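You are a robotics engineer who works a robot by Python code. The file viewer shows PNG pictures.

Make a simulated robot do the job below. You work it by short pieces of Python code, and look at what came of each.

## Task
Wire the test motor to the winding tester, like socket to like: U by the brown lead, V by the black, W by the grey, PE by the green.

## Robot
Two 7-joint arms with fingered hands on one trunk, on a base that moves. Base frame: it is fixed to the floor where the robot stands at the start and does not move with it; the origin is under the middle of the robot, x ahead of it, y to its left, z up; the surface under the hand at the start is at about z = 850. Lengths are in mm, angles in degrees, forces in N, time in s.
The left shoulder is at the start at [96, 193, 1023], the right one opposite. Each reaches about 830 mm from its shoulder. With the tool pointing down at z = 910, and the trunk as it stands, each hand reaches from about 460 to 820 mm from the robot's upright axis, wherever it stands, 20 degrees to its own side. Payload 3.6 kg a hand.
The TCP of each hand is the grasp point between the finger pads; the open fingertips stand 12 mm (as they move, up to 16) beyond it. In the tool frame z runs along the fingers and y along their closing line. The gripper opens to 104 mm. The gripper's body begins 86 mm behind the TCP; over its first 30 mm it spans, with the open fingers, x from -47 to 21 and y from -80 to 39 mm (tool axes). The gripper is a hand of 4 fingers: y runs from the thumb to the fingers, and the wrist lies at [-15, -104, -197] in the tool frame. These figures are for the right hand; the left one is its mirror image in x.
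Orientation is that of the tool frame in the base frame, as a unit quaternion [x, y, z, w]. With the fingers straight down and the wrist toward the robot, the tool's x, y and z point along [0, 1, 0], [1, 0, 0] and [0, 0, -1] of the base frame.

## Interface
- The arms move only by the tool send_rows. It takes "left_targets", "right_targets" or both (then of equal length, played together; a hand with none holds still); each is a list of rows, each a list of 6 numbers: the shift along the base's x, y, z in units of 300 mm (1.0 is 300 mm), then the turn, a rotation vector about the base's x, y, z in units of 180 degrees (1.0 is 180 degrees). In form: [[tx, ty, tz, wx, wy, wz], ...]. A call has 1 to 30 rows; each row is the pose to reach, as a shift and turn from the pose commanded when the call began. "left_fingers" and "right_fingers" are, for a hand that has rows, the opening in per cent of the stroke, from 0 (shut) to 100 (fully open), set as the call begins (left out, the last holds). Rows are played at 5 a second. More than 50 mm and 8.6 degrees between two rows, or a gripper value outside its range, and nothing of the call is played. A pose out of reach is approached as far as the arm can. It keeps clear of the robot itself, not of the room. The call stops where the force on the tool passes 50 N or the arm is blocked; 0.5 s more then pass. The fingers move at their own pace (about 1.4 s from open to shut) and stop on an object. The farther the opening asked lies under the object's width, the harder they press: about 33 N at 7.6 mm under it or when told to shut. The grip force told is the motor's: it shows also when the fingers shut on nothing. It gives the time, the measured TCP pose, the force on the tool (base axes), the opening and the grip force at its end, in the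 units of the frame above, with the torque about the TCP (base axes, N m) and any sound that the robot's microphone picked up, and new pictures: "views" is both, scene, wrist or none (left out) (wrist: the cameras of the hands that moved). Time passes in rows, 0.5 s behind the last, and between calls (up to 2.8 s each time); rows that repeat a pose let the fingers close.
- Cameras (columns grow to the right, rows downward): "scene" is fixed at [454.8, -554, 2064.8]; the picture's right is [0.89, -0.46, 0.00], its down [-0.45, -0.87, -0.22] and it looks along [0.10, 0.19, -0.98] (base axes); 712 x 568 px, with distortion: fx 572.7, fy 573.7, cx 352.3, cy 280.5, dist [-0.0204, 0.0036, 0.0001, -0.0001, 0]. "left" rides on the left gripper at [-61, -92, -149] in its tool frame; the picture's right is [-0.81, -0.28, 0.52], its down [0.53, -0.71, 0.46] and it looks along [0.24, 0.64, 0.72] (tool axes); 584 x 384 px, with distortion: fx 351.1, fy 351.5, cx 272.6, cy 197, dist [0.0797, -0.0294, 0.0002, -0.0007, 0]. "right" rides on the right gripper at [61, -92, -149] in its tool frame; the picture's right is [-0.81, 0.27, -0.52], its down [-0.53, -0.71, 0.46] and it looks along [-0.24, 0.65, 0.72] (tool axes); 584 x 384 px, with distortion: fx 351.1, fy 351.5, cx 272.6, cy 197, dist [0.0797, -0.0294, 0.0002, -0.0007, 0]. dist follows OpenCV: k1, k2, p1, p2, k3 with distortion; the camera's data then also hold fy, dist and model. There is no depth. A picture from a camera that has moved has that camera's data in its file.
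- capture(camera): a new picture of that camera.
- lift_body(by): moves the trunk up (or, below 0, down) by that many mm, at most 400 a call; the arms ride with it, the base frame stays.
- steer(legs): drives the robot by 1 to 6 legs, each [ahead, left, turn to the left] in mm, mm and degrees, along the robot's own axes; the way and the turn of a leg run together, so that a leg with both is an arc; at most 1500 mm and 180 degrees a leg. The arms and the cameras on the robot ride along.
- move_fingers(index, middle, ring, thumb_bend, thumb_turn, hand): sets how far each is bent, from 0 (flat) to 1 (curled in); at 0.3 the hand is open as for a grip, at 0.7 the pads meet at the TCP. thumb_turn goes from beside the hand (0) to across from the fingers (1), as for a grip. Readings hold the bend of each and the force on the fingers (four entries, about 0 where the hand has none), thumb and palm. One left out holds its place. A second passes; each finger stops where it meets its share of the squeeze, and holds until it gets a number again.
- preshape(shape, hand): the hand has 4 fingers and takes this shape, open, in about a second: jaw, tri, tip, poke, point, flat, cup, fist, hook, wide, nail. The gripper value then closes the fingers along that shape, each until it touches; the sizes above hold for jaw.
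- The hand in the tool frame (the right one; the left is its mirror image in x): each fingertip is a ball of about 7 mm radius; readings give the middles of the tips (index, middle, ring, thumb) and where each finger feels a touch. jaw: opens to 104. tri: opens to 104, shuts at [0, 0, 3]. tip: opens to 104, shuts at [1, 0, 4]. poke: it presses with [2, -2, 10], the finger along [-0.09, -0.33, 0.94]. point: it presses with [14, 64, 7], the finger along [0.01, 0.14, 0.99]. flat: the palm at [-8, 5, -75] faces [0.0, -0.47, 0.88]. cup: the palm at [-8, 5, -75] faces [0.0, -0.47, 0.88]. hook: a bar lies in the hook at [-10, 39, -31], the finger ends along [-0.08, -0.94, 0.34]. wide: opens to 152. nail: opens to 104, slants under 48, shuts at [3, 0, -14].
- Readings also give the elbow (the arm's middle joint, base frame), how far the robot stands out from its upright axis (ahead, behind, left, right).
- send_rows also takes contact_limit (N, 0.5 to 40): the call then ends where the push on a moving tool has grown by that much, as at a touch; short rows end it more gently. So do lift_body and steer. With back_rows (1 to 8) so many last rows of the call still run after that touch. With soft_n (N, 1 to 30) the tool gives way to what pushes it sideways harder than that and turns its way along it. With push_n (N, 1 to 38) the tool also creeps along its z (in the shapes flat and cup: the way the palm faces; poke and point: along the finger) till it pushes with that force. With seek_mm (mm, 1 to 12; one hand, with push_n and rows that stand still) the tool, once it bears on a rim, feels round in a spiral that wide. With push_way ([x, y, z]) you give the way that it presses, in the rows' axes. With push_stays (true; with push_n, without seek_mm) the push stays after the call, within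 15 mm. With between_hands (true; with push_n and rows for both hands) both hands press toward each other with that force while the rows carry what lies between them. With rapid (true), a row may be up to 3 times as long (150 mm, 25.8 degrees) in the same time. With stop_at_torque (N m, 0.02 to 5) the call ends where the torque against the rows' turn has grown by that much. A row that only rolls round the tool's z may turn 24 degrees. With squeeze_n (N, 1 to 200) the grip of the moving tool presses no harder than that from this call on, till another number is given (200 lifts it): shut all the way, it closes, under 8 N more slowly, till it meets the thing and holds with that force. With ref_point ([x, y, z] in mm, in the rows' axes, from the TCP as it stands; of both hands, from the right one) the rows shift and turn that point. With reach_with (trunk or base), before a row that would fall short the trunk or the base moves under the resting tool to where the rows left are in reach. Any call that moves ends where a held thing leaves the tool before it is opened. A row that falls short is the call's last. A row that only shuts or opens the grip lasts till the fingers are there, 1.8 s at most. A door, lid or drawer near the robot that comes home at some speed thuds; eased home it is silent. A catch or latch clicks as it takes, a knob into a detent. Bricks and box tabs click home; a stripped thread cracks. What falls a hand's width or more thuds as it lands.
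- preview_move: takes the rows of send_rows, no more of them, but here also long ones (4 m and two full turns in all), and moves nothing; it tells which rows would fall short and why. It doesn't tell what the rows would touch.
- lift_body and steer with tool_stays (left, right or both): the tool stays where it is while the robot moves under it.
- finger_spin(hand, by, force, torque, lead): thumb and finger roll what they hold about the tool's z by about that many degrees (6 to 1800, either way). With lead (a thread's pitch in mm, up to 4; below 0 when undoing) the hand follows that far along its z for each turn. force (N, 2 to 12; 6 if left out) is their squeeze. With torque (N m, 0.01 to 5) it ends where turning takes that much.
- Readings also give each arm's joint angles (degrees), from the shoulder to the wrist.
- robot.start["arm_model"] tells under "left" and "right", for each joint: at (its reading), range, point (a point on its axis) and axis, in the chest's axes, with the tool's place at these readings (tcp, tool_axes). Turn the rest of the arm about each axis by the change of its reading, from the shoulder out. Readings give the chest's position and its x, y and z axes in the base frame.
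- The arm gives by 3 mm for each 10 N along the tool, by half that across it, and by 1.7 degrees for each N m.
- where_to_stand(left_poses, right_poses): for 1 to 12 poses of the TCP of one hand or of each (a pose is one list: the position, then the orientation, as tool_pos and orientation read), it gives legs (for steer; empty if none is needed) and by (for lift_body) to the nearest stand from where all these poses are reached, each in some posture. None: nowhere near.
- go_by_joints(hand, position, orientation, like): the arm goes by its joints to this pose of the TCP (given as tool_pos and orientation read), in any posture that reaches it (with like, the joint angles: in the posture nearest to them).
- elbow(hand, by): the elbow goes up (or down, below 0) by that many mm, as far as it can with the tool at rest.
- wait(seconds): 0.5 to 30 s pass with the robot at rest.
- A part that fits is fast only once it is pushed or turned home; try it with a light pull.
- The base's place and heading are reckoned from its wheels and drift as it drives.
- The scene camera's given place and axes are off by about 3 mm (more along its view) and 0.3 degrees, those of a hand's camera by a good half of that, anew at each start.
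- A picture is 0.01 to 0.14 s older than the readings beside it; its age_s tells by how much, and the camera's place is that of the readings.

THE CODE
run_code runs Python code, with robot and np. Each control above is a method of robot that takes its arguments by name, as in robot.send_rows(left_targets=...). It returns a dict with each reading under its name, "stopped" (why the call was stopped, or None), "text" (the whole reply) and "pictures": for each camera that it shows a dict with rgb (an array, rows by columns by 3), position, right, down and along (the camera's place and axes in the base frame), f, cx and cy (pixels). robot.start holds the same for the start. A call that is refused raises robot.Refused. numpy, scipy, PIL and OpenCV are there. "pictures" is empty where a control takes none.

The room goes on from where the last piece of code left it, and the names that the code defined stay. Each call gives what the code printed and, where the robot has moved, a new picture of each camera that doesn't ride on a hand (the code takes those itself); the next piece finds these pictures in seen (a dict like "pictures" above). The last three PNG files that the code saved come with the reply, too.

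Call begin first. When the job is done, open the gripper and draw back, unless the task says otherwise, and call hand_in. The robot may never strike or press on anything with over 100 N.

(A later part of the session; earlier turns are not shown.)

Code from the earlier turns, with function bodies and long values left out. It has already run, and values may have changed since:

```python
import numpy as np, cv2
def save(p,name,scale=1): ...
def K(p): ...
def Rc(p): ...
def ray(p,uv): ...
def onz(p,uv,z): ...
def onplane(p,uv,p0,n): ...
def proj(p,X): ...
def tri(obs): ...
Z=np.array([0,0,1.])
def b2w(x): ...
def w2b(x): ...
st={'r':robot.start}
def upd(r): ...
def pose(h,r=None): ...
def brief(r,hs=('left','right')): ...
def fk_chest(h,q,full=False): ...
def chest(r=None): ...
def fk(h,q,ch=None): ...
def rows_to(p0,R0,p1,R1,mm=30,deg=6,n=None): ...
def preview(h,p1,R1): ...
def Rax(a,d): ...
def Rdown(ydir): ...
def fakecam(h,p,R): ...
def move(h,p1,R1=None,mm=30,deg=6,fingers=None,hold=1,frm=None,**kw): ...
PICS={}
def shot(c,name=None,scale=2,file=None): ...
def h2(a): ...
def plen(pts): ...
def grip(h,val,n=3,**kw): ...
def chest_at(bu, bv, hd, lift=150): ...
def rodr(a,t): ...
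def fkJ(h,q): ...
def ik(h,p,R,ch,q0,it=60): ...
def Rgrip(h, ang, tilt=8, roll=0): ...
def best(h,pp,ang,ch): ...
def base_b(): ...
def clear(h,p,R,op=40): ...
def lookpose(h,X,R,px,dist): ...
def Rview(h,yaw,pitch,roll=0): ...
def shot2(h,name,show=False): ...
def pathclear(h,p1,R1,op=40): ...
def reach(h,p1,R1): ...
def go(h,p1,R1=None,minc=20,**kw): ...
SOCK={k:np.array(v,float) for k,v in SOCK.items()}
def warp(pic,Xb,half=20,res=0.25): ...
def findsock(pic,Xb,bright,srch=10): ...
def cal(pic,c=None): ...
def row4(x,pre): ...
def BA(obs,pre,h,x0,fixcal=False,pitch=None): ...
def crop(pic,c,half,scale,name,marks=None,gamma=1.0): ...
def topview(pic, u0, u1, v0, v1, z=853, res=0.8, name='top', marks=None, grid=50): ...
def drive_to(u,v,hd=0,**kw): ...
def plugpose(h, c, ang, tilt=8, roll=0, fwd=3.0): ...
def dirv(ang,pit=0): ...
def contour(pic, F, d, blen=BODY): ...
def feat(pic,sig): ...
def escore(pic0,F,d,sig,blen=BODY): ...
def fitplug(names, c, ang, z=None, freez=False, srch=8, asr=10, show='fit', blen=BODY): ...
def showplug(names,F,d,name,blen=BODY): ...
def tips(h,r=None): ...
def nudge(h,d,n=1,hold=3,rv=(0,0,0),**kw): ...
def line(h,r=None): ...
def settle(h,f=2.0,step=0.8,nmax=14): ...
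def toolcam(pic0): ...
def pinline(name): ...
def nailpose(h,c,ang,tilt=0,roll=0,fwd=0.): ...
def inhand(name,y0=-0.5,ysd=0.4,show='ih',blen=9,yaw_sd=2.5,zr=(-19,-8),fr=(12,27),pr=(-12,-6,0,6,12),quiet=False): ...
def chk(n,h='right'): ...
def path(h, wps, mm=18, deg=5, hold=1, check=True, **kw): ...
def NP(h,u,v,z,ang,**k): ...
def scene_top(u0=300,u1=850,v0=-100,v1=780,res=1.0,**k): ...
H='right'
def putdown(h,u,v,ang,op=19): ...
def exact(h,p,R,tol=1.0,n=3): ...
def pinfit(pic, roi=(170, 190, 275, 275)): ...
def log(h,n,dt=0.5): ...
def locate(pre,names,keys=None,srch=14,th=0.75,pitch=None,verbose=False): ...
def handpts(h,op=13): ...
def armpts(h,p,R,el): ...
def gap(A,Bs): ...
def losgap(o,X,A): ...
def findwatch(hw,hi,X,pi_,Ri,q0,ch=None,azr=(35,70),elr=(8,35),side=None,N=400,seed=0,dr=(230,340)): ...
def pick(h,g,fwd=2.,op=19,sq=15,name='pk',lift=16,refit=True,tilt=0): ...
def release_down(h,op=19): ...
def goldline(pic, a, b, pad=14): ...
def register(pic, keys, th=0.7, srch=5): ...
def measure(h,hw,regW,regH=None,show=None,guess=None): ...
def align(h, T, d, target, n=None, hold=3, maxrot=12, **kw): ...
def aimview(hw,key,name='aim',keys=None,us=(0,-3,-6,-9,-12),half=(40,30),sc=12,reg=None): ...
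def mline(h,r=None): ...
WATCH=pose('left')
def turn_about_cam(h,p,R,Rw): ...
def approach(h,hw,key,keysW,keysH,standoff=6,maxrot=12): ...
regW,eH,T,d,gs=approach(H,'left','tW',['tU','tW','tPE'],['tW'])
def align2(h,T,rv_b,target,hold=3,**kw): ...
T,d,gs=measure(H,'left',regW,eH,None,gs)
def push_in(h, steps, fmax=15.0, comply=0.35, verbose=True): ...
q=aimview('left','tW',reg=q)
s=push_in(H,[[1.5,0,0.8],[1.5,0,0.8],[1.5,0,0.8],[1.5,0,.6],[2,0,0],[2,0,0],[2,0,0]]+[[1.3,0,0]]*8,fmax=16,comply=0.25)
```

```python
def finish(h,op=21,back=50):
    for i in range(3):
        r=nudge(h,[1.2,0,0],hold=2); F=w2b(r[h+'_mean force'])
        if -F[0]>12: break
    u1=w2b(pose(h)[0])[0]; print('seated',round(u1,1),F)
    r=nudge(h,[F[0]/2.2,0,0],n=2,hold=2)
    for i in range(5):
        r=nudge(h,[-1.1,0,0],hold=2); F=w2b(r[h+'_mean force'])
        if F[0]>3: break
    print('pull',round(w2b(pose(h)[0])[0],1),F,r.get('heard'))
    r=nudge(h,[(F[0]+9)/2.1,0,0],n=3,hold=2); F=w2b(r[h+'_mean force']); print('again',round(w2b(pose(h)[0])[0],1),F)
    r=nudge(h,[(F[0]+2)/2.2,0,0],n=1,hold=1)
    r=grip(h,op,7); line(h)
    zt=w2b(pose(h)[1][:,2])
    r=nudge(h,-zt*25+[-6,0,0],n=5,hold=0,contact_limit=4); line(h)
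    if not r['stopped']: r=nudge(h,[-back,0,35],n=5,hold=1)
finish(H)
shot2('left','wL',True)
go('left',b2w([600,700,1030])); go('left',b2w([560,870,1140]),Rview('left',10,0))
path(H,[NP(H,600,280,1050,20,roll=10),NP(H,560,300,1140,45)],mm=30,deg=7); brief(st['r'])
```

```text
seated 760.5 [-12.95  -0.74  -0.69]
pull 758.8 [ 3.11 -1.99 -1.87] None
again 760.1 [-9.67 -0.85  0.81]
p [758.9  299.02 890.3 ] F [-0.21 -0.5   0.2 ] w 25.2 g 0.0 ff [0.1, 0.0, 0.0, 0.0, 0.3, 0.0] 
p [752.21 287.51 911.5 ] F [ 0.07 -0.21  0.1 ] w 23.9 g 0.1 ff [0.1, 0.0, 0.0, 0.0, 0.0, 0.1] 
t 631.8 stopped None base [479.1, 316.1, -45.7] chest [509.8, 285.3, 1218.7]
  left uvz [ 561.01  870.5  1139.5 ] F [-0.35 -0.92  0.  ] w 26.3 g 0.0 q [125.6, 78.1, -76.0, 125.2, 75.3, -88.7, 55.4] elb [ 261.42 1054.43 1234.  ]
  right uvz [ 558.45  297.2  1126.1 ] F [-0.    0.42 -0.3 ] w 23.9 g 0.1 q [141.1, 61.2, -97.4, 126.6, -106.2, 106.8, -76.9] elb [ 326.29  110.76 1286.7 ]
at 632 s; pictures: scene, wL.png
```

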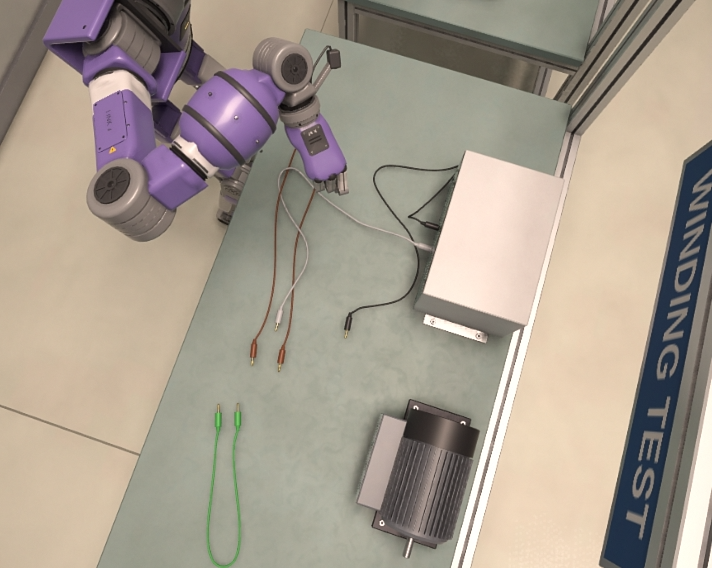

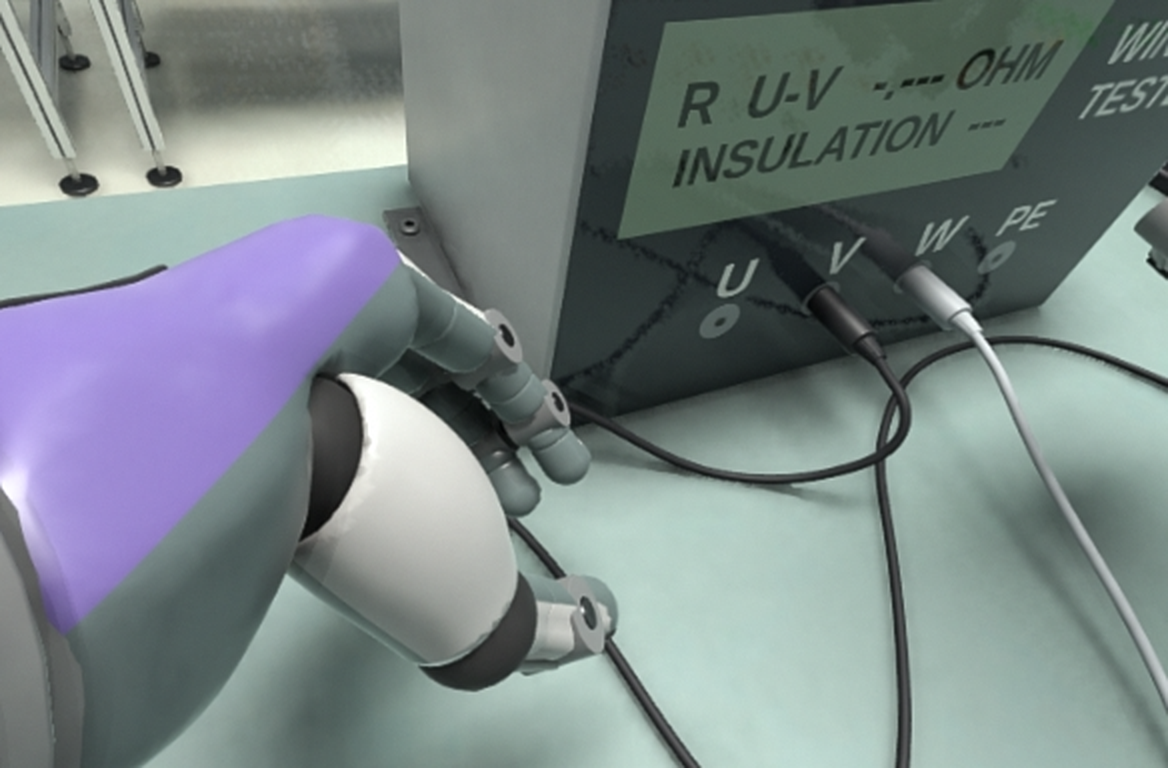

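```python
r=path(H,[NP(H,570,200,1020,-20),NP(H,540,60,940,-70),NP(H,540,20,900,-78)],mm=30,deg=7); brief(st['r'],[H])
if r:
    grip(H,19,3); shot2(H,'h0',True); bB=fitplug(['h0'],(543,-10),-78,asr=10,show=None); print(reach(H,*nailpose(H,bB[:3],bB[3],fwd=2)))
```

```text
t 636.5 stopped None base [479.1, 316.2, -45.7] chest [510.8, 283.9, 1216.4]
  right uvz [539.49  22.67 886.5 ] F [ 0.06  0.78 -0.9 ] w 23.9 g 0.1 q [112.7, 53.7, -119.5, 47.2, -82.3, 101.2, -21.0] elb [ 377.43  133.83 1189.1 ]
plug [543.74  -9.44 857.   -81.28] score 4.12
(False, 'right hand would fall short: row 2 (row 2: the arm is stretched; short by 7.0 mm and 0.0 degrees; the last pose is in reach with the trunk moved by -50.0 mm; with reach_with the robot looks for a place from which the rows are in reach)\nright fingertips at the last pose, as now bent (base frame): [[361.0, -383.0, 857.0], [385.0, -386.0, 891.0], [397.0, -375.0, 899.0], [390.0, -403.0, 859.0]]')
at 638 s; pictures: scene, h0.png
```

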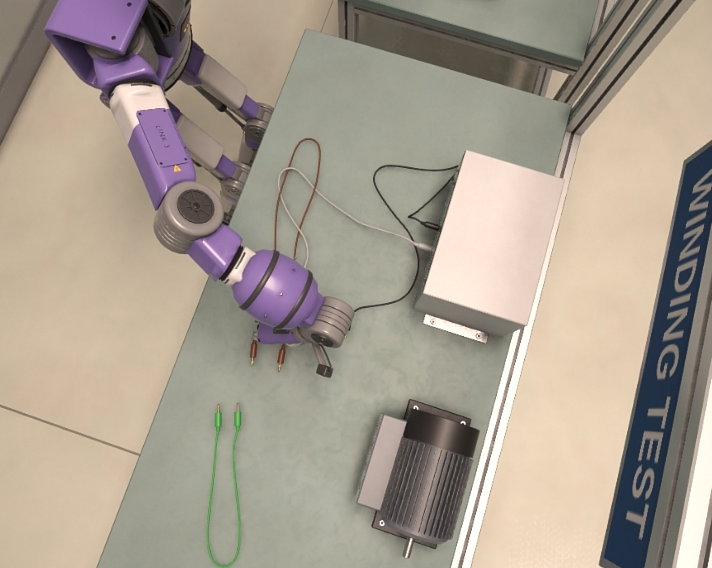

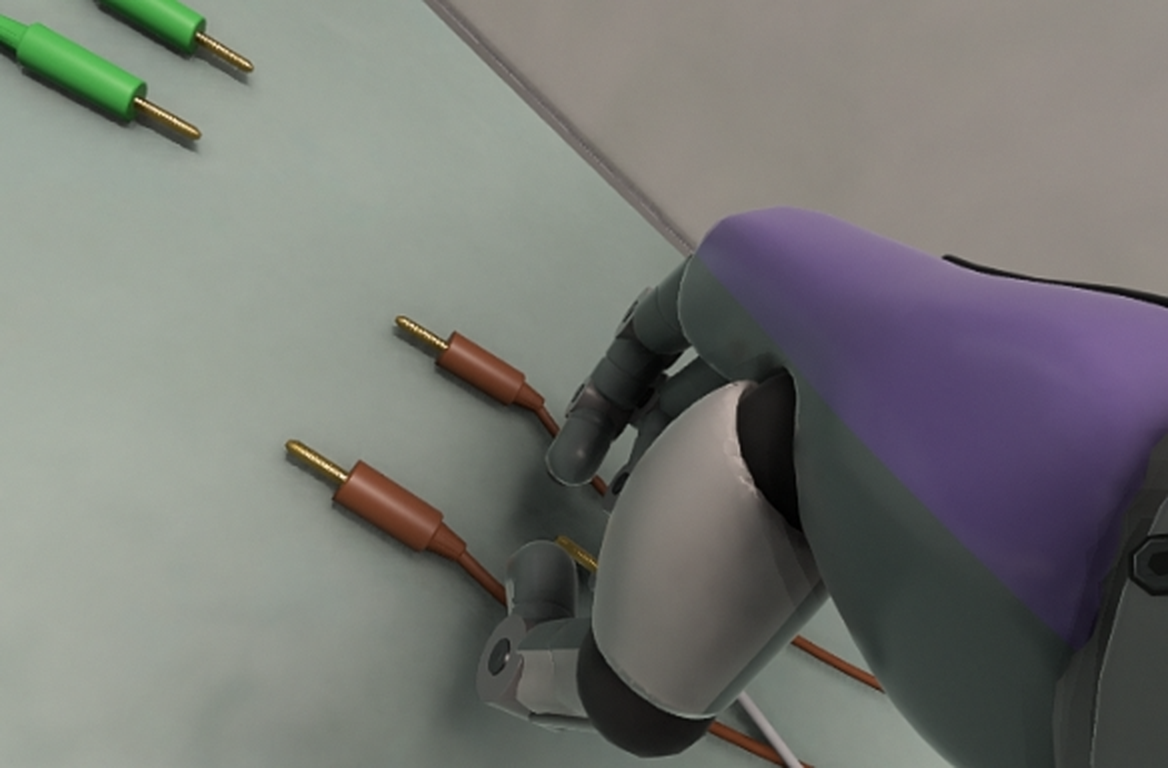

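```python
r=upd(robot.lift_body(by=-40,tool_stays='both')); brief(r)
print(reach(H,*nailpose(H,bB[:3]-[0,0,3],bB[3],fwd=2)))
shot2(H,'h0'); bB=fitplug(['h0'],bB,bB[3],srch=4,asr=0,show=None)
bB=pick(H,bB,fwd=2.5,sq=20); brief(st['r'],[H])
if bB is not None: inhand('pk2')
```

```text
t 639.2 stopped None base [479.1, 316.1, -45.7] chest [518.3, 277.4, 1175.7]
  left uvz [ 559.89  869.5  1139.7 ] F [0.21 0.64 0.2 ] w 26.3 g 0.1 q [132.3, 75.9, -69.6, 122.7, 80.2, -96.0, 53.6] elb [ 280.89 1051.55 1199.4 ]
  right uvz [539.56  22.17 886.5 ] F [-0.14 -0.57 -0.2 ] w 19.0 g 0.0 q [123.2, 59.0, -118.2, 55.9, -85.4, 106.7, -18.0] elb [ 364.5   116.82 1167.5 ]
(True, 'every row is in reach\nright fingertips at the last pose, as now bent (base frame): [[361.0, -383.0, 854.0], [385.0, -387.0, 888.0], [397.0, -376.0, 896.0], [390.0, -404.0, 856.0]]')
plug [544.29  -9.29 857.   -81.11] score 4.08
plug [542.25  -7.9  857.   -81.04] score 3.95
p [539.86  -3.92 842.8 ] F [-1.12 -1.14  2.3 ] w 19.9 g 0.1 ff [1.9, 0.0, 0.1, 0.0, 0.7, 0.0] 
   tipz [856.5 858. ] [[5.8, 13.0, -6.6], None, None, [1.9, -17.7, -6.8]] off [0.59 1.74 1.2 ]
p [539.51  -4.56 858.9 ] F [-0.92  0.49  0.4 ] w 8.7 g 5.2 ff [3.6, 0.0, 0.0, 0.0, 3.5, 0.0] 
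p [539.65  -4.55 858.7 ] F [-0.42 -0.57 -0.2 ] w 6.4 g 20.1 ff [17.6, 0.0, 0.1, 0.0, 16.7, 0.0] 
    [[2.9, 4.2, -13.3], None, None, [2.6, -7.2, -14.0]]
t 655.8 stopped None base [479.1, 316.1, -45.7] chest [518.3, 277.4, 1175.7]
  right uvz [539.65  -4.55 858.7 ] F [ 0.21 -0.07 -1.2 ] w 6.4 g 19.9 q [115.7, 54.2, -117.2, 40.8, -83.8, 103.6, -25.2] elb [ 383.81  132.19 1146.7 ]
pk2 front,y,z,yaw,pitch [ 16.14  -0.41 -11.5   -1.09   2.17] tip [ 37.31  -1.07 -10.19] sc 4.08 px [245.8  239.71 212.22 221.12] ang 29.0
at 656 s; pictures: scene, ih.png
```

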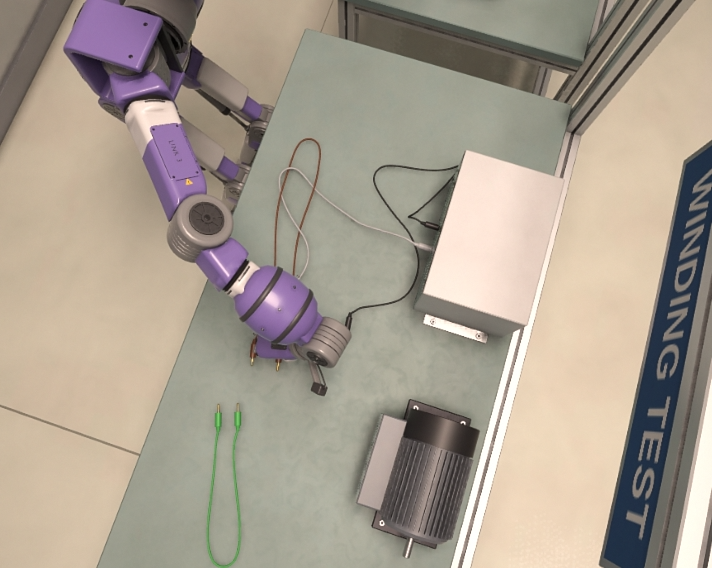

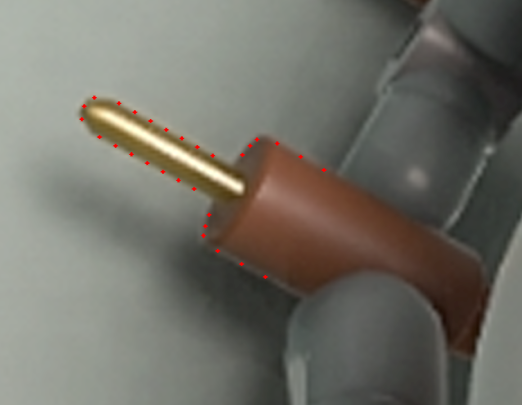

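```python
wps=[NP(H,600,25,885,-65),NP(H,645,70,930,-50),NP(H,650,130,1050,-40,tilt=20)]
print([clear(H,*w) for w in wps])
r=path(H,wps,mm=15); line(H); brief(st['r'],[H])
if r: r=upd(robot.lift_body(by=40)); brief(r,[H])
```

```text
[(np.float64(27.0), (3, 0)), (np.float64(52.7), (12, 1)), (np.float64(86.2), (4, 1))]
p [ 652.26  129.86 1036.7 ] F [-0.7  -1.28  0.  ] w 6.3 g 19.7 ff [18.1, 0.0, 0.0, 0.1, 17.2, 0.1] 
t 660.3 stopped None base [479.1, 316.1, -45.7] chest [518.6, 277.4, 1172.5]
  right uvz [ 652.26  129.86 1036.7 ] F [-0.7  -1.28  0.  ] w 6.3 g 19.7 q [144.0, 49.0, -120.2, 82.4, -102.8, 110.7, -18.6] elb [ 389.92  153.39 1245.6 ]
t 661.5 stopped None base [479.1, 316.1, -45.7] chest [511.4, 284.0, 1213.9]
  right uvz [ 651.76  130.21 1075.7 ] F [-0.07 -0.5   0.5 ] w 6.3 g 20.4 q [131.3, 49.6, -107.5, 79.6, -110.4, 115.1, -21.7] elb [ 390.16  149.78 1262.3 ]
at 661 s; pictures: scene
```

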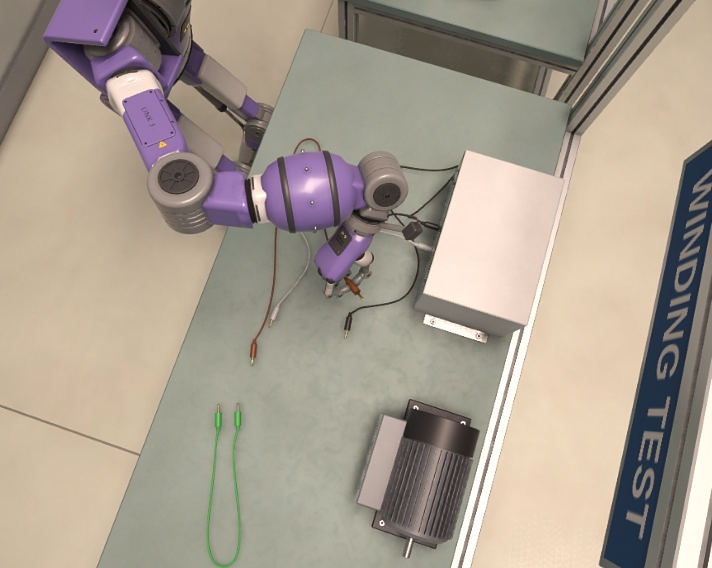

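```python
wps=[NP(H,660,230,1160,-10,tilt=40),NP(H,660,420,1250,10,tilt=55),NP(H,690,620,1190,25,tilt=50),NP(H,700,660,1050,25,tilt=25)]
print([clear(H,*w) for w in wps])
go('left',b2w([500,1020,1170]),Rview('left',10,0))
r=path(H,wps,mm=22,deg=6); line(H); brief(st['r'],[H]); scene_top();
```

```text
[(np.float64(161.7), (3, 1)), (np.float64(239.0), (0, 1)), (np.float64(208.2), (1, 1)), (np.float64(152.3), (2, 1))]
p [ 703.5   659.53 1037.3 ] F [ 0.49  0.78 -0.6 ] w 6.1 g 20.4 ff [17.7, 0.0, 0.1, 0.0, 16.8, 0.0] 
t 671.1 stopped None base [479.1, 316.1, -45.7] chest [509.9, 284.6, 1215.9]
  right uvz [ 703.5   659.53 1037.3 ] F [ 0.49  0.78 -0.6 ] w 6.1 g 20.4 q [120.0, -7.8, -97.5, 69.5, -122.6, 101.1, -31.7] elb [ 476.77  443.22 1232.5 ]
at 671 s; pictures: scene, top.png
```

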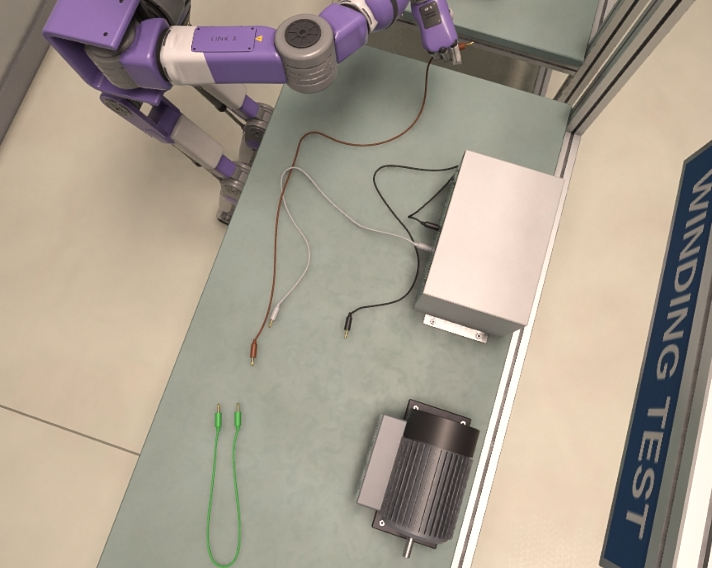

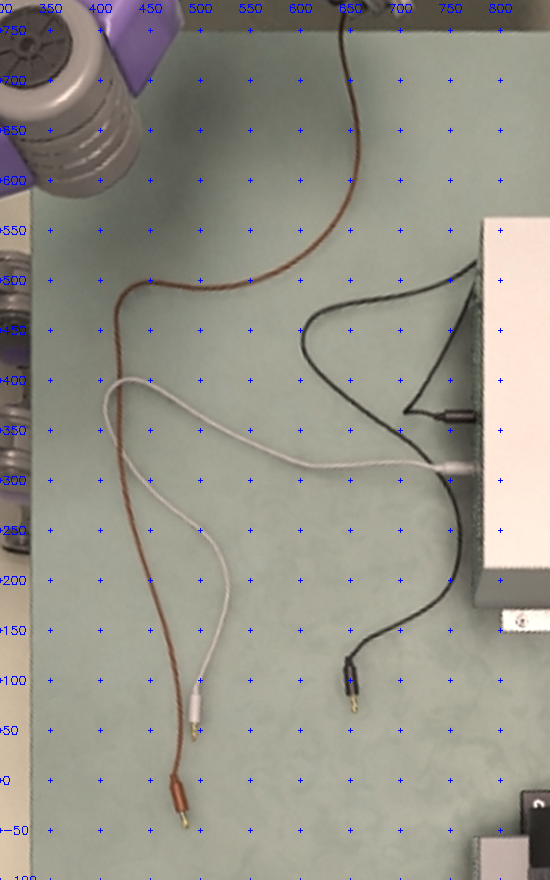

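```python
wps=[NP(H,670,560,980,0,tilt=10),NP(H,660,440,945,-5,tilt=3,roll=15),NP(H,690,395,903,0,tilt=3,roll=22)]
print([clear(H,*w) for w in wps])
r=path(H,wps,mm=18,deg=6); line(H); brief(st['r'],[H])
pW,RW=turn_about_cam('left',*WATCH,Rax(Z,-8)); pW=pW+b2w([10,55,0]); print(w2b(pW),clear('left',pW,RW),proj(fakecam('left',pW,RW),[b2w(SOCK['tU']),b2w(SOCK['tU']-[55,0,0])]))
r=go('left',b2w([600,750,1030]),RW); r=go('left',pW,RW)
regW,eH,T,d,gs=approach(H,'left','tU',['tU','tPE'],['tU']); save(PICS['wW'],'wW.png',2)
```

```text
[(np.float64(97.0), (2, 1)), (np.float64(81.3), (0, 0)), (np.float64(35.3), (13, 1))]
p [688.01 400.8  890.6 ] F [0.42 0.15 0.8 ] w 6.3 g 20.1 ff [17.6, 0.0, 0.0, 0.0, 16.8, 0.0] 
t 675.4 stopped None base [479.1, 316.2, -45.7] chest [511.2, 284.2, 1214.0]
  right uvz [688.01 400.8  890.6 ] F [0.42 0.15 0.8 ] w 6.3 g 20.1 q [111.1, 31.5, -101.7, 79.4, -102.7, 85.4, -39.2] elb [ 450.81  233.89 1182.7 ]
[702.25 590.93 925.  ] (np.float64(78.6), (0, 0)) [[473.75 156.49]
 [523.52 207.75]]
  reg left [('tU', 0.92)] [ 1.43 -0.18 -0.59  0.02  0.13  0.  ] 2.0
  reg right [('tU', 0.92)] [ 0.02  2.28  0.13 -0.05  0.   -0.02] 2.4
  tip [724.61 399.03 907.69] yaw -1.4 pitch -3.0 in tool [ 37.26  -4.24 -14.59] [0.99 0.06 0.09] sin 0.68 w tip res [0.55 0.53]
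  off [-48.91   2.92   4.55]
at 681 s; pictures: scene, ms.png, wW.png
```

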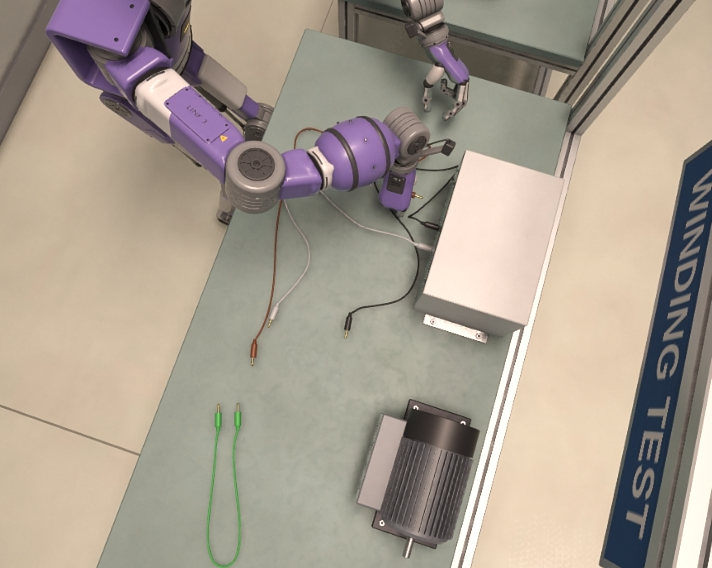

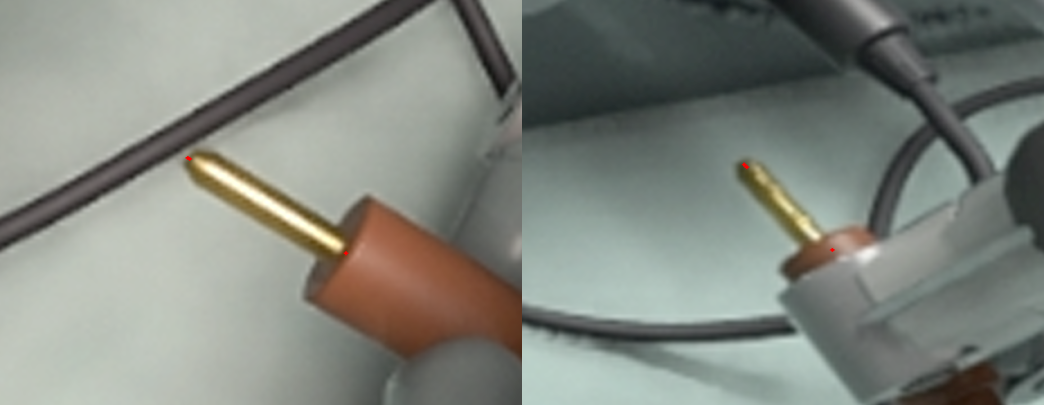

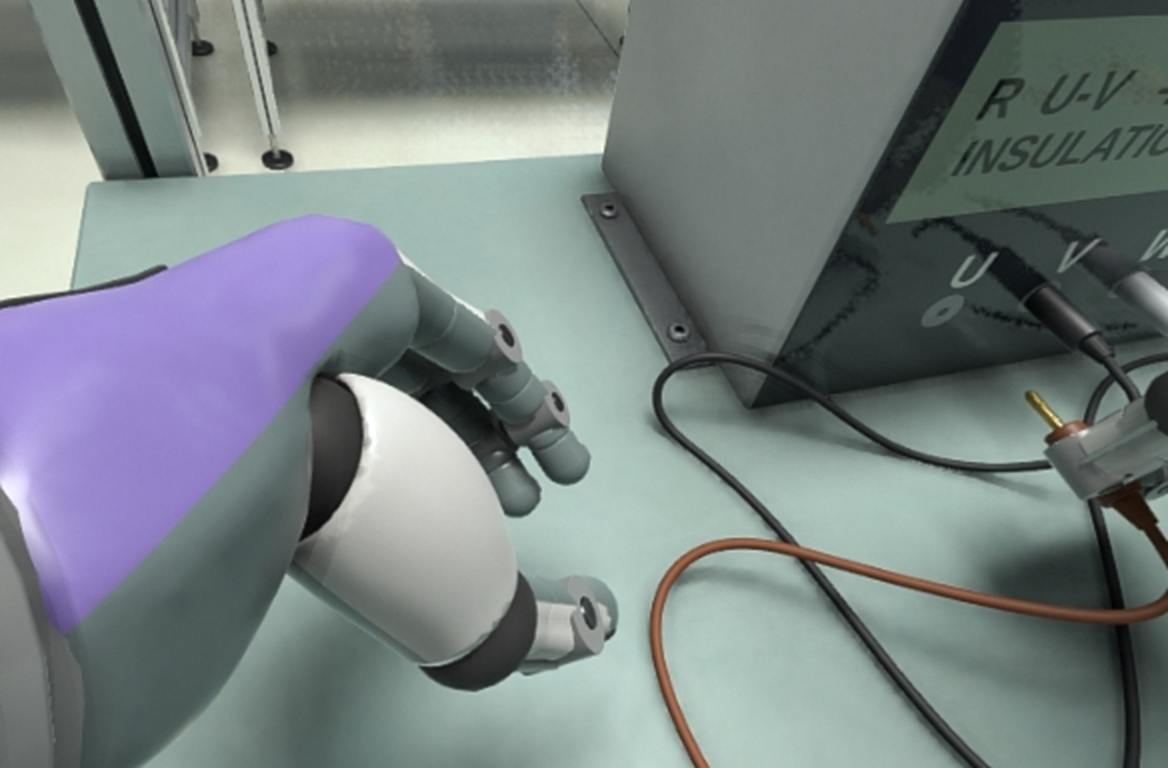

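```python
def goldline(pic,a,b,pad=14):
    img=np.asarray(pic['rgb']); lo=np.maximum(np.minimum(a,b)-pad,0).astype(int); hi=np.minimum(np.maximum(a,b)+pad,[img.shape[1]-1,img.shape[0]-1]).astype(int)
    sub=img[lo[1]:hi[1]+1,lo[0]:hi[0]+1].astype(np.float32)/255
    if sub.size==0: return None
    lab=cv2.cvtColor(cv2.resize(sub,None,fx=3,fy=3,interpolation=cv2.INTER_CUBIC).clip(0,1),cv2.COLOR_RGB2Lab)
    a0=4 if pic['hand']=='right' else -3
    g=lab[...,2]-2.5*np.maximum(0,np.abs(lab[...,1]-a0)-6); g=g-np.clip(np.median(g),-2,8); mx=np.percentile(g,99.3)
    if mx<8: return None
    w=np.clip((g-0.35*mx)/(0.3*mx),0,1)
    bw=cv2.morphologyEx((w>0).astype(np.uint8),cv2.MORPH_OPEN,np.ones((2,2),np.uint8))
    n,l=cv2.connectedComponents(cv2.morphologyEx(bw,cv2.MORPH_CLOSE,np.ones((5,5),np.uint8)))
    if n<2: return None
    k=1+np.argmax([w[l==i].sum() for i in range(1,n)]); m=(l==k)
    m=cv2.fillConvexPoly(np.zeros(m.shape,np.uint8),cv2.convexHull(np.argwhere(m&(w>0.3))[:,::-1].astype(np.int32)),1)>0
    yy,xx=np.nonzero(m); P=np.c_[(xx+.5)/3-.5+lo[0],(yy+.5)/3-.5+lo[1]]; c=P.mean(0); e=np.linalg.eigh(np.cov((P-c).T))[1][:,1]; e*=np.sign(e@(b-a))
    for it in range(2):
        s=(P-c)@e; nrm=np.array([-e[1],e[0]]); t=(P-c)@nrm; L=s.max()-s.min(); sel=(s>s.min()+0.17*L)&(s<s.max()-0.1*L)
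        pf=np.polyfit(s[sel],t[sel],1); c=c+nrm*pf[1]; e=e+nrm*pf[0]; e/=np.linalg.norm(e)
    s=(P-c)@e; return c+e*s.min(),c+e*s.max()
T,d,gs=measure(H,'left',regW,eH,'ms',gs); print(w2b(T)-SOCK['tU'])
```

```text
tip [724.62 399.05 907.81] yaw 0.5 pitch 2.9 in tool [ 37.28  -4.31 -14.68] [ 1.   -0.01  0.01] sin 0.66 w tip res [0.31 0.35]
[-48.89   2.95   4.66]
at 681 s; pictures: ms.png
```

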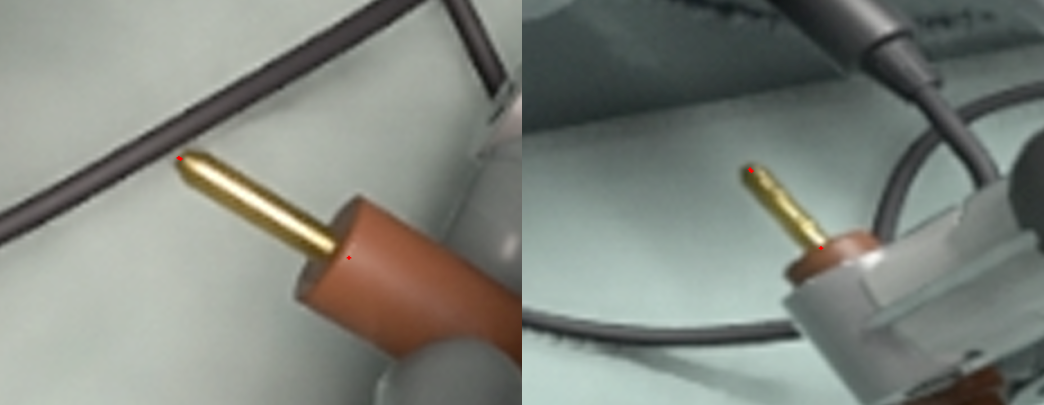

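```python
r=align2(H,T,[0,1.5,-1.5],SOCK['tU']-[6,0,0],contact_limit=3); line(H); print(clear(H,*pose(H)))
q=aimview('left','tU',keys=['tU'])
```

```text
p [727.68 400.08 887.1 ] F [-3.18 -0.66 -0.4 ] w 5.9 g 20.5 ff [18.4, 0.0, 0.1, 0.0, 17.8, 0.1] stopped in row 10 (right hand): the force on the tool changed by as mu
(np.float64(21.5), (13, 1))
  reg left [('tU', 0.82)] [ 1.52 -0.23 -0.62  0.02  0.13 -0.  ] 2.2
at 684 s; pictures: scene, aim.png
```

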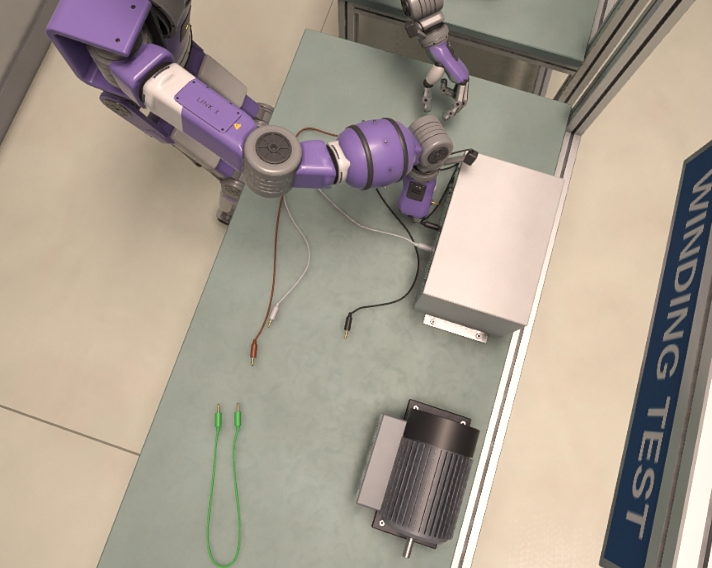

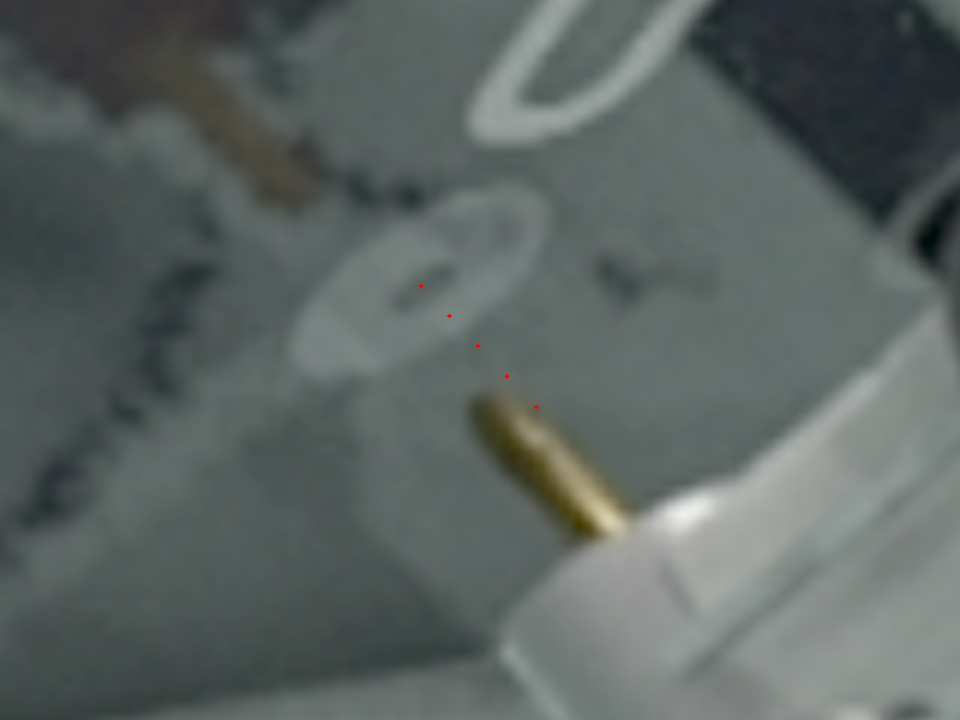

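```python
r=upd(robot.wait(seconds=0.5)); mline(H); print(w2b(r['right_ft_torque']),r['right_finger forces'])
shot('left','wL2'); shot('right','wR2'); p=robot.capture(camera='scene')['pictures']['scene']; crop(p,(435,190),(60,55),8,'sc');
```

```text
p [727.68 400.08 887.1 ] Fm [-2.76  0.2   0.35] w 5.9 g 19.8 tips [3.1, 8.9, -13.5] [3.4, -12.1, -14.6] touch [[3.0, 4.9, -11.9], None, None, [2.1, -6.9, -14.4]] [] 
[-0.06 -0.01 -0.14] [18.5, 0.0, 0.1, 0.0, 17.8, 0.0]
at 684 s; pictures: scene, wL2.png, wR2.png, sc.png
```

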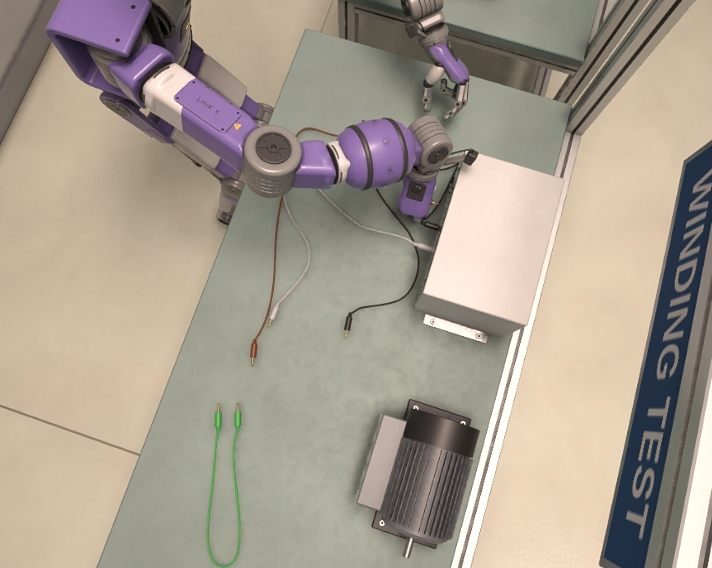

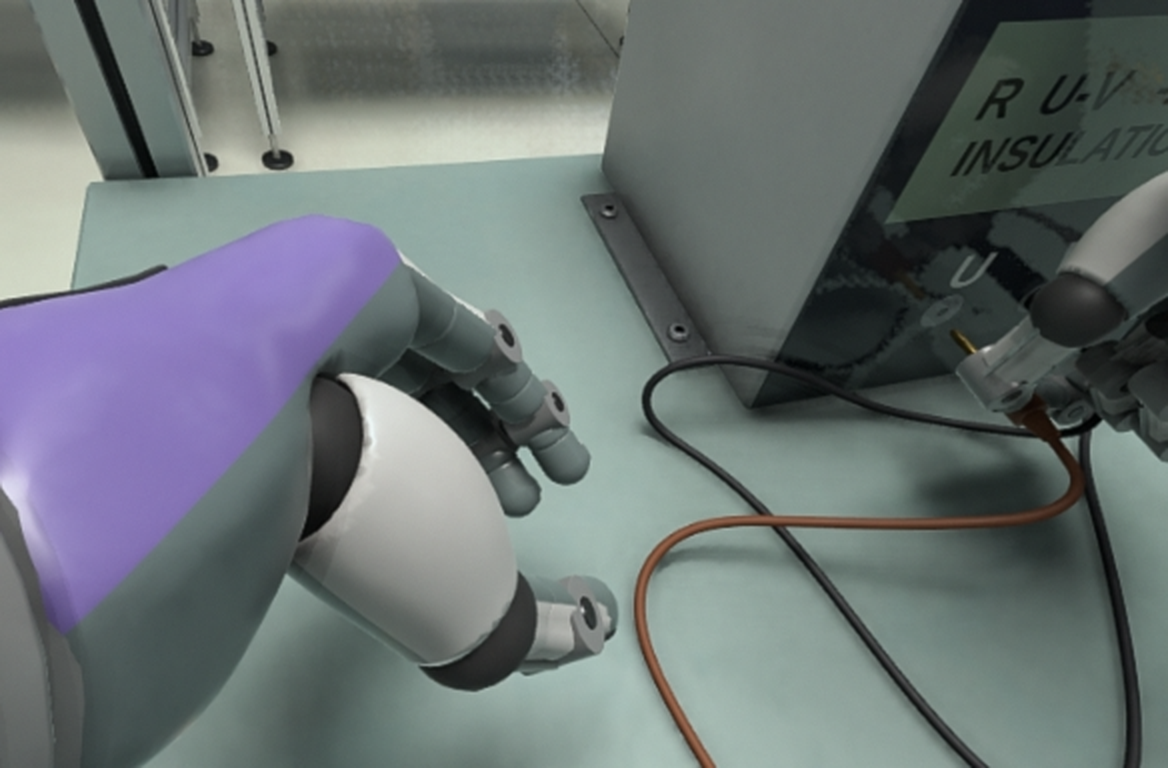

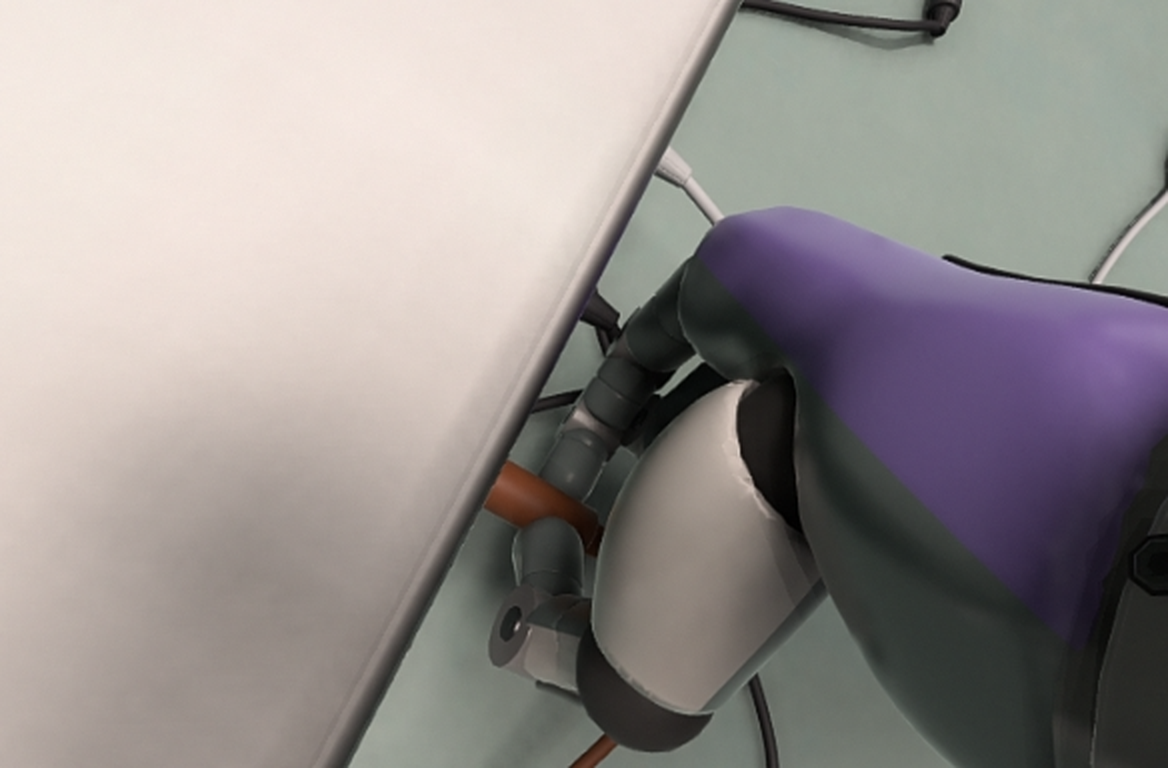

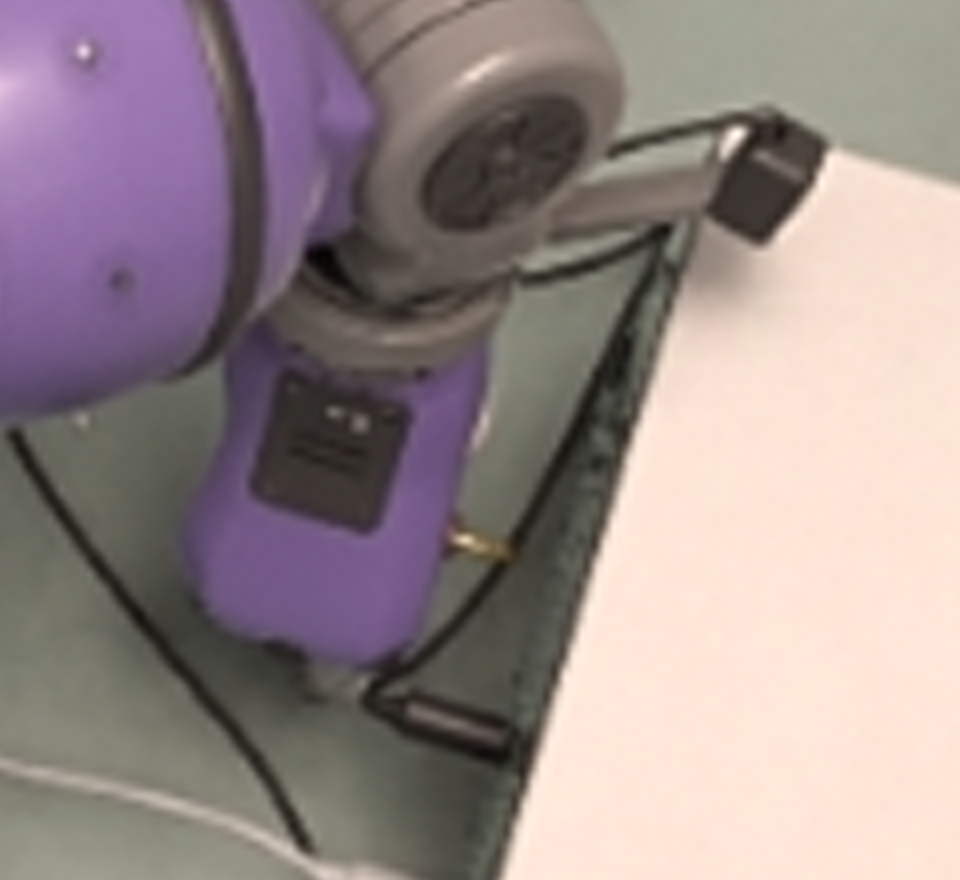

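```python
r=nudge(H,[-42,0,6],n=6,hold=1); line(H)
def handpts(h,op=13):
    s=1 if h=='right' else -1; g=op/2+5
    P=[([3,g,-14],7),([4,g+11,-17],7),([5,g+21,-20],8),([7,g+28,-29],8),([9,g+35,-38],9),([12,38,-58],9),([3,-g,-14],8),([3,-g-18,-25],10),([2,-g-22,-42],10),([0,-40,-58],13),([14,30,-80],11),([-30,35,-75],15),([-10,40,-40],9),([-8,-3,-55],9),([-25,-5,-62],9),([0,-45,-85],22),([-12,-10,-100],34),([-12,-50,-140],38),([-15,-104,-197],52),([63,-98,-157],20),([30,-110,-175],12)]
    return [(np.array([s*a[0],a[1],a[2]],float),b) for a,b in P]
def nbgap(h,p,R,keys,op=13):
    # least gap between the hand and plugs that sit in these sockets
    out=[]
    for k in keys:
        A=[(b2w(SOCK[k]-[x,0,0]),6.5 if x<29 else 3.5) for x in range(2,50,4)]
        out.append(round(gap([(p+R@a,b) for a,b in handpts(h,op)],A),1))
    return out
for rl in (22,5,0,-5,-10,-15):
    p,R=nailpose(H,SOCK['tU']-[14,0,0],0,2,rl,2); print(rl,clear(H,p,R),nbgap(H,p,R,['tV']),nbgap(H,p,R,['tV'],22),w2b(p+R@np.array([63,-98,-157])))
pi_,Ri=nailpose('right',SOCK['tU']-[38,0,0],0,2,-10,2)
W=findwatch('left','right',b2w(SOCK['tU']),pi_,Ri,st['r']['left_joint angles'],azr=(50,72),elr=(8,30),dr=(260,400))
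```

```text
p [686.25 399.44 892.4 ] F [-0.71  0.7   0.8 ] w 5.9 g 19.7 ff [18.4, 0.0, 0.0, 0.1, 17.8, 0.0] 
22 (np.float64(-6.3), (10, 1)) [np.float64(-8.9)] [np.float64(-11.0)] [ 812.14  433.03 1075.38]
5 (np.float64(-5.9), (10, 1)) [np.float64(1.1)] [np.float64(-1.7)] [ 812.78  481.18 1057.16]
0 (np.float64(-5.8), (10, 1)) [np.float64(4.1)] [np.float64(0.1)] [ 813.06  494.11 1049.17]
-5 (np.float64(-5.7), (10, 1)) [np.float64(6.0)] [np.float64(2.4)] [ 813.37  506.28 1040.09]
-10 (np.float64(-5.6), (10, 1)) [np.float64(8.2)] [np.float64(5.2)] [ 813.73  517.62 1029.98]
-15 (np.float64(-5.6), (10, 1)) [np.float64(10.7)] [np.float64(8.3)] [ 814.11  528.04 1018.92]
worker [ 109.78    3.15 -116.12   44.6  -110.03   99.25  -45.37] 0 16 [ 484.12  380.64 1165.74] (np.float64(18.4), (10, 1))
[812.49 570.67 929.66] [ 80.  18. -49.  49. 110. -34. -33.] (72, 24, 308, array([505., 234.]), 63, np.float64(68.9), 41)
[741.81 598.22 907.05] [ 71.  35. -59.  85.  54. -25.  67.] (63, 24, 336, array([508., 258.]), 96, np.float64(57.8), 58)
[777.71 617.08 932.36] [ 88.  29. -64.  64.  90. -41.   4.] (71, 30, 344, array([502., 152.]), 84, np.float64(82.5), 52)
[801.3  568.73 942.69] [  98.   27. -104.   58.   52.   25.   63.] (66, 19, 310, array([499., 271.]), 49, np.float64(71.0), 43)
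[812.38 563.14 951.35] [ 78.  19. -49.  56. 111. -28. -36.] (69, 25, 306, array([507., 268.]), 45, np.float64(80.8), 42)
at 686 s; pictures: scene
```

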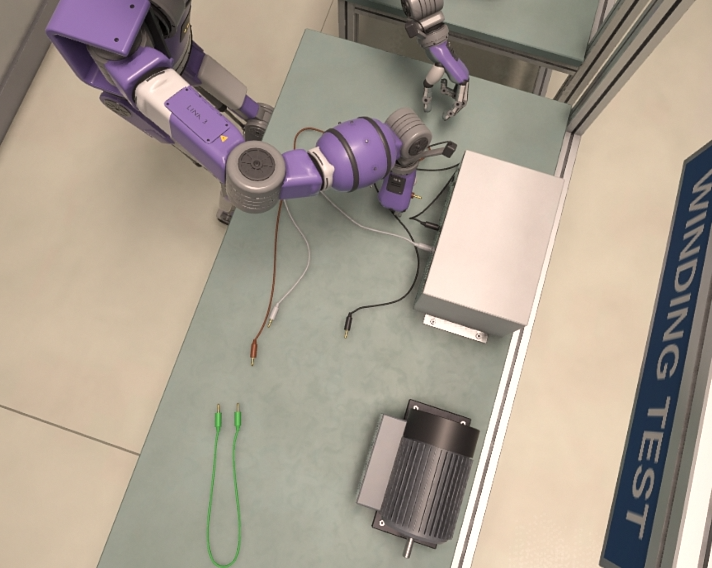

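```python
pW,RW=W[1][1]+b2w([0,8,15]),W[1][2]
r=go('left',pW,RW)
wps=[NP(H,686,396,912,0,tilt=3,roll=5),NP(H,690,396,903,0,tilt=3,roll=-10)]
print([clear(H,*w) for w in wps]); r=path(H,wps,mm=10,deg=4,hold=3); brief(st['r'])
regW,eH,T,d,gs=approach(H,'left','tU',['tU','tPE'],['tU']); save(PICS['wW'],'wW.png',2)
```

```text
[(np.float64(30.7), (19, 1)), (np.float64(33.5), (19, 1))]
t 689.6 stopped None base [479.1, 316.1, -45.7] chest [511.3, 284.7, 1214.1]
  left uvz [741.86 606.97 921.9 ] F [-0.07  0.07 -0.5 ] w 26.3 g 0.0 q [70.9, 36.7, -56.8, 86.3, 56.4, -27.1, 65.1] elb [ 377.7   921.65 1033.1 ]
  right uvz [689.   392.96 891.2 ] F [ 0.07 -0.35 -0.5 ] w 5.7 g 20.0 q [111.4, 11.7, -113.4, 65.9, -111.4, 104.7, -33.0] elb [ 482.39  333.95 1175.1 ]
  reg left [('tU', 0.85)] [ 1.88  0.38 -0.87 -0.04  0.18  0.  ] 3.5
  reg right [('tU', 0.82)] [ 0.98  0.79  0.44 -0.03  0.04 -0.01] 1.2
  tip [723.9  400.52 906.93] yaw 12.5 pitch 8.6 in tool [ 35.44  -5.11 -15.08] [ 0.97 -0.2  -0.14] sin 0.33 w tip res [-0.12 -0.16]
  off [-49.62   4.41   3.78]
at 691 s; pictures: scene, ms.png, wW.png
```

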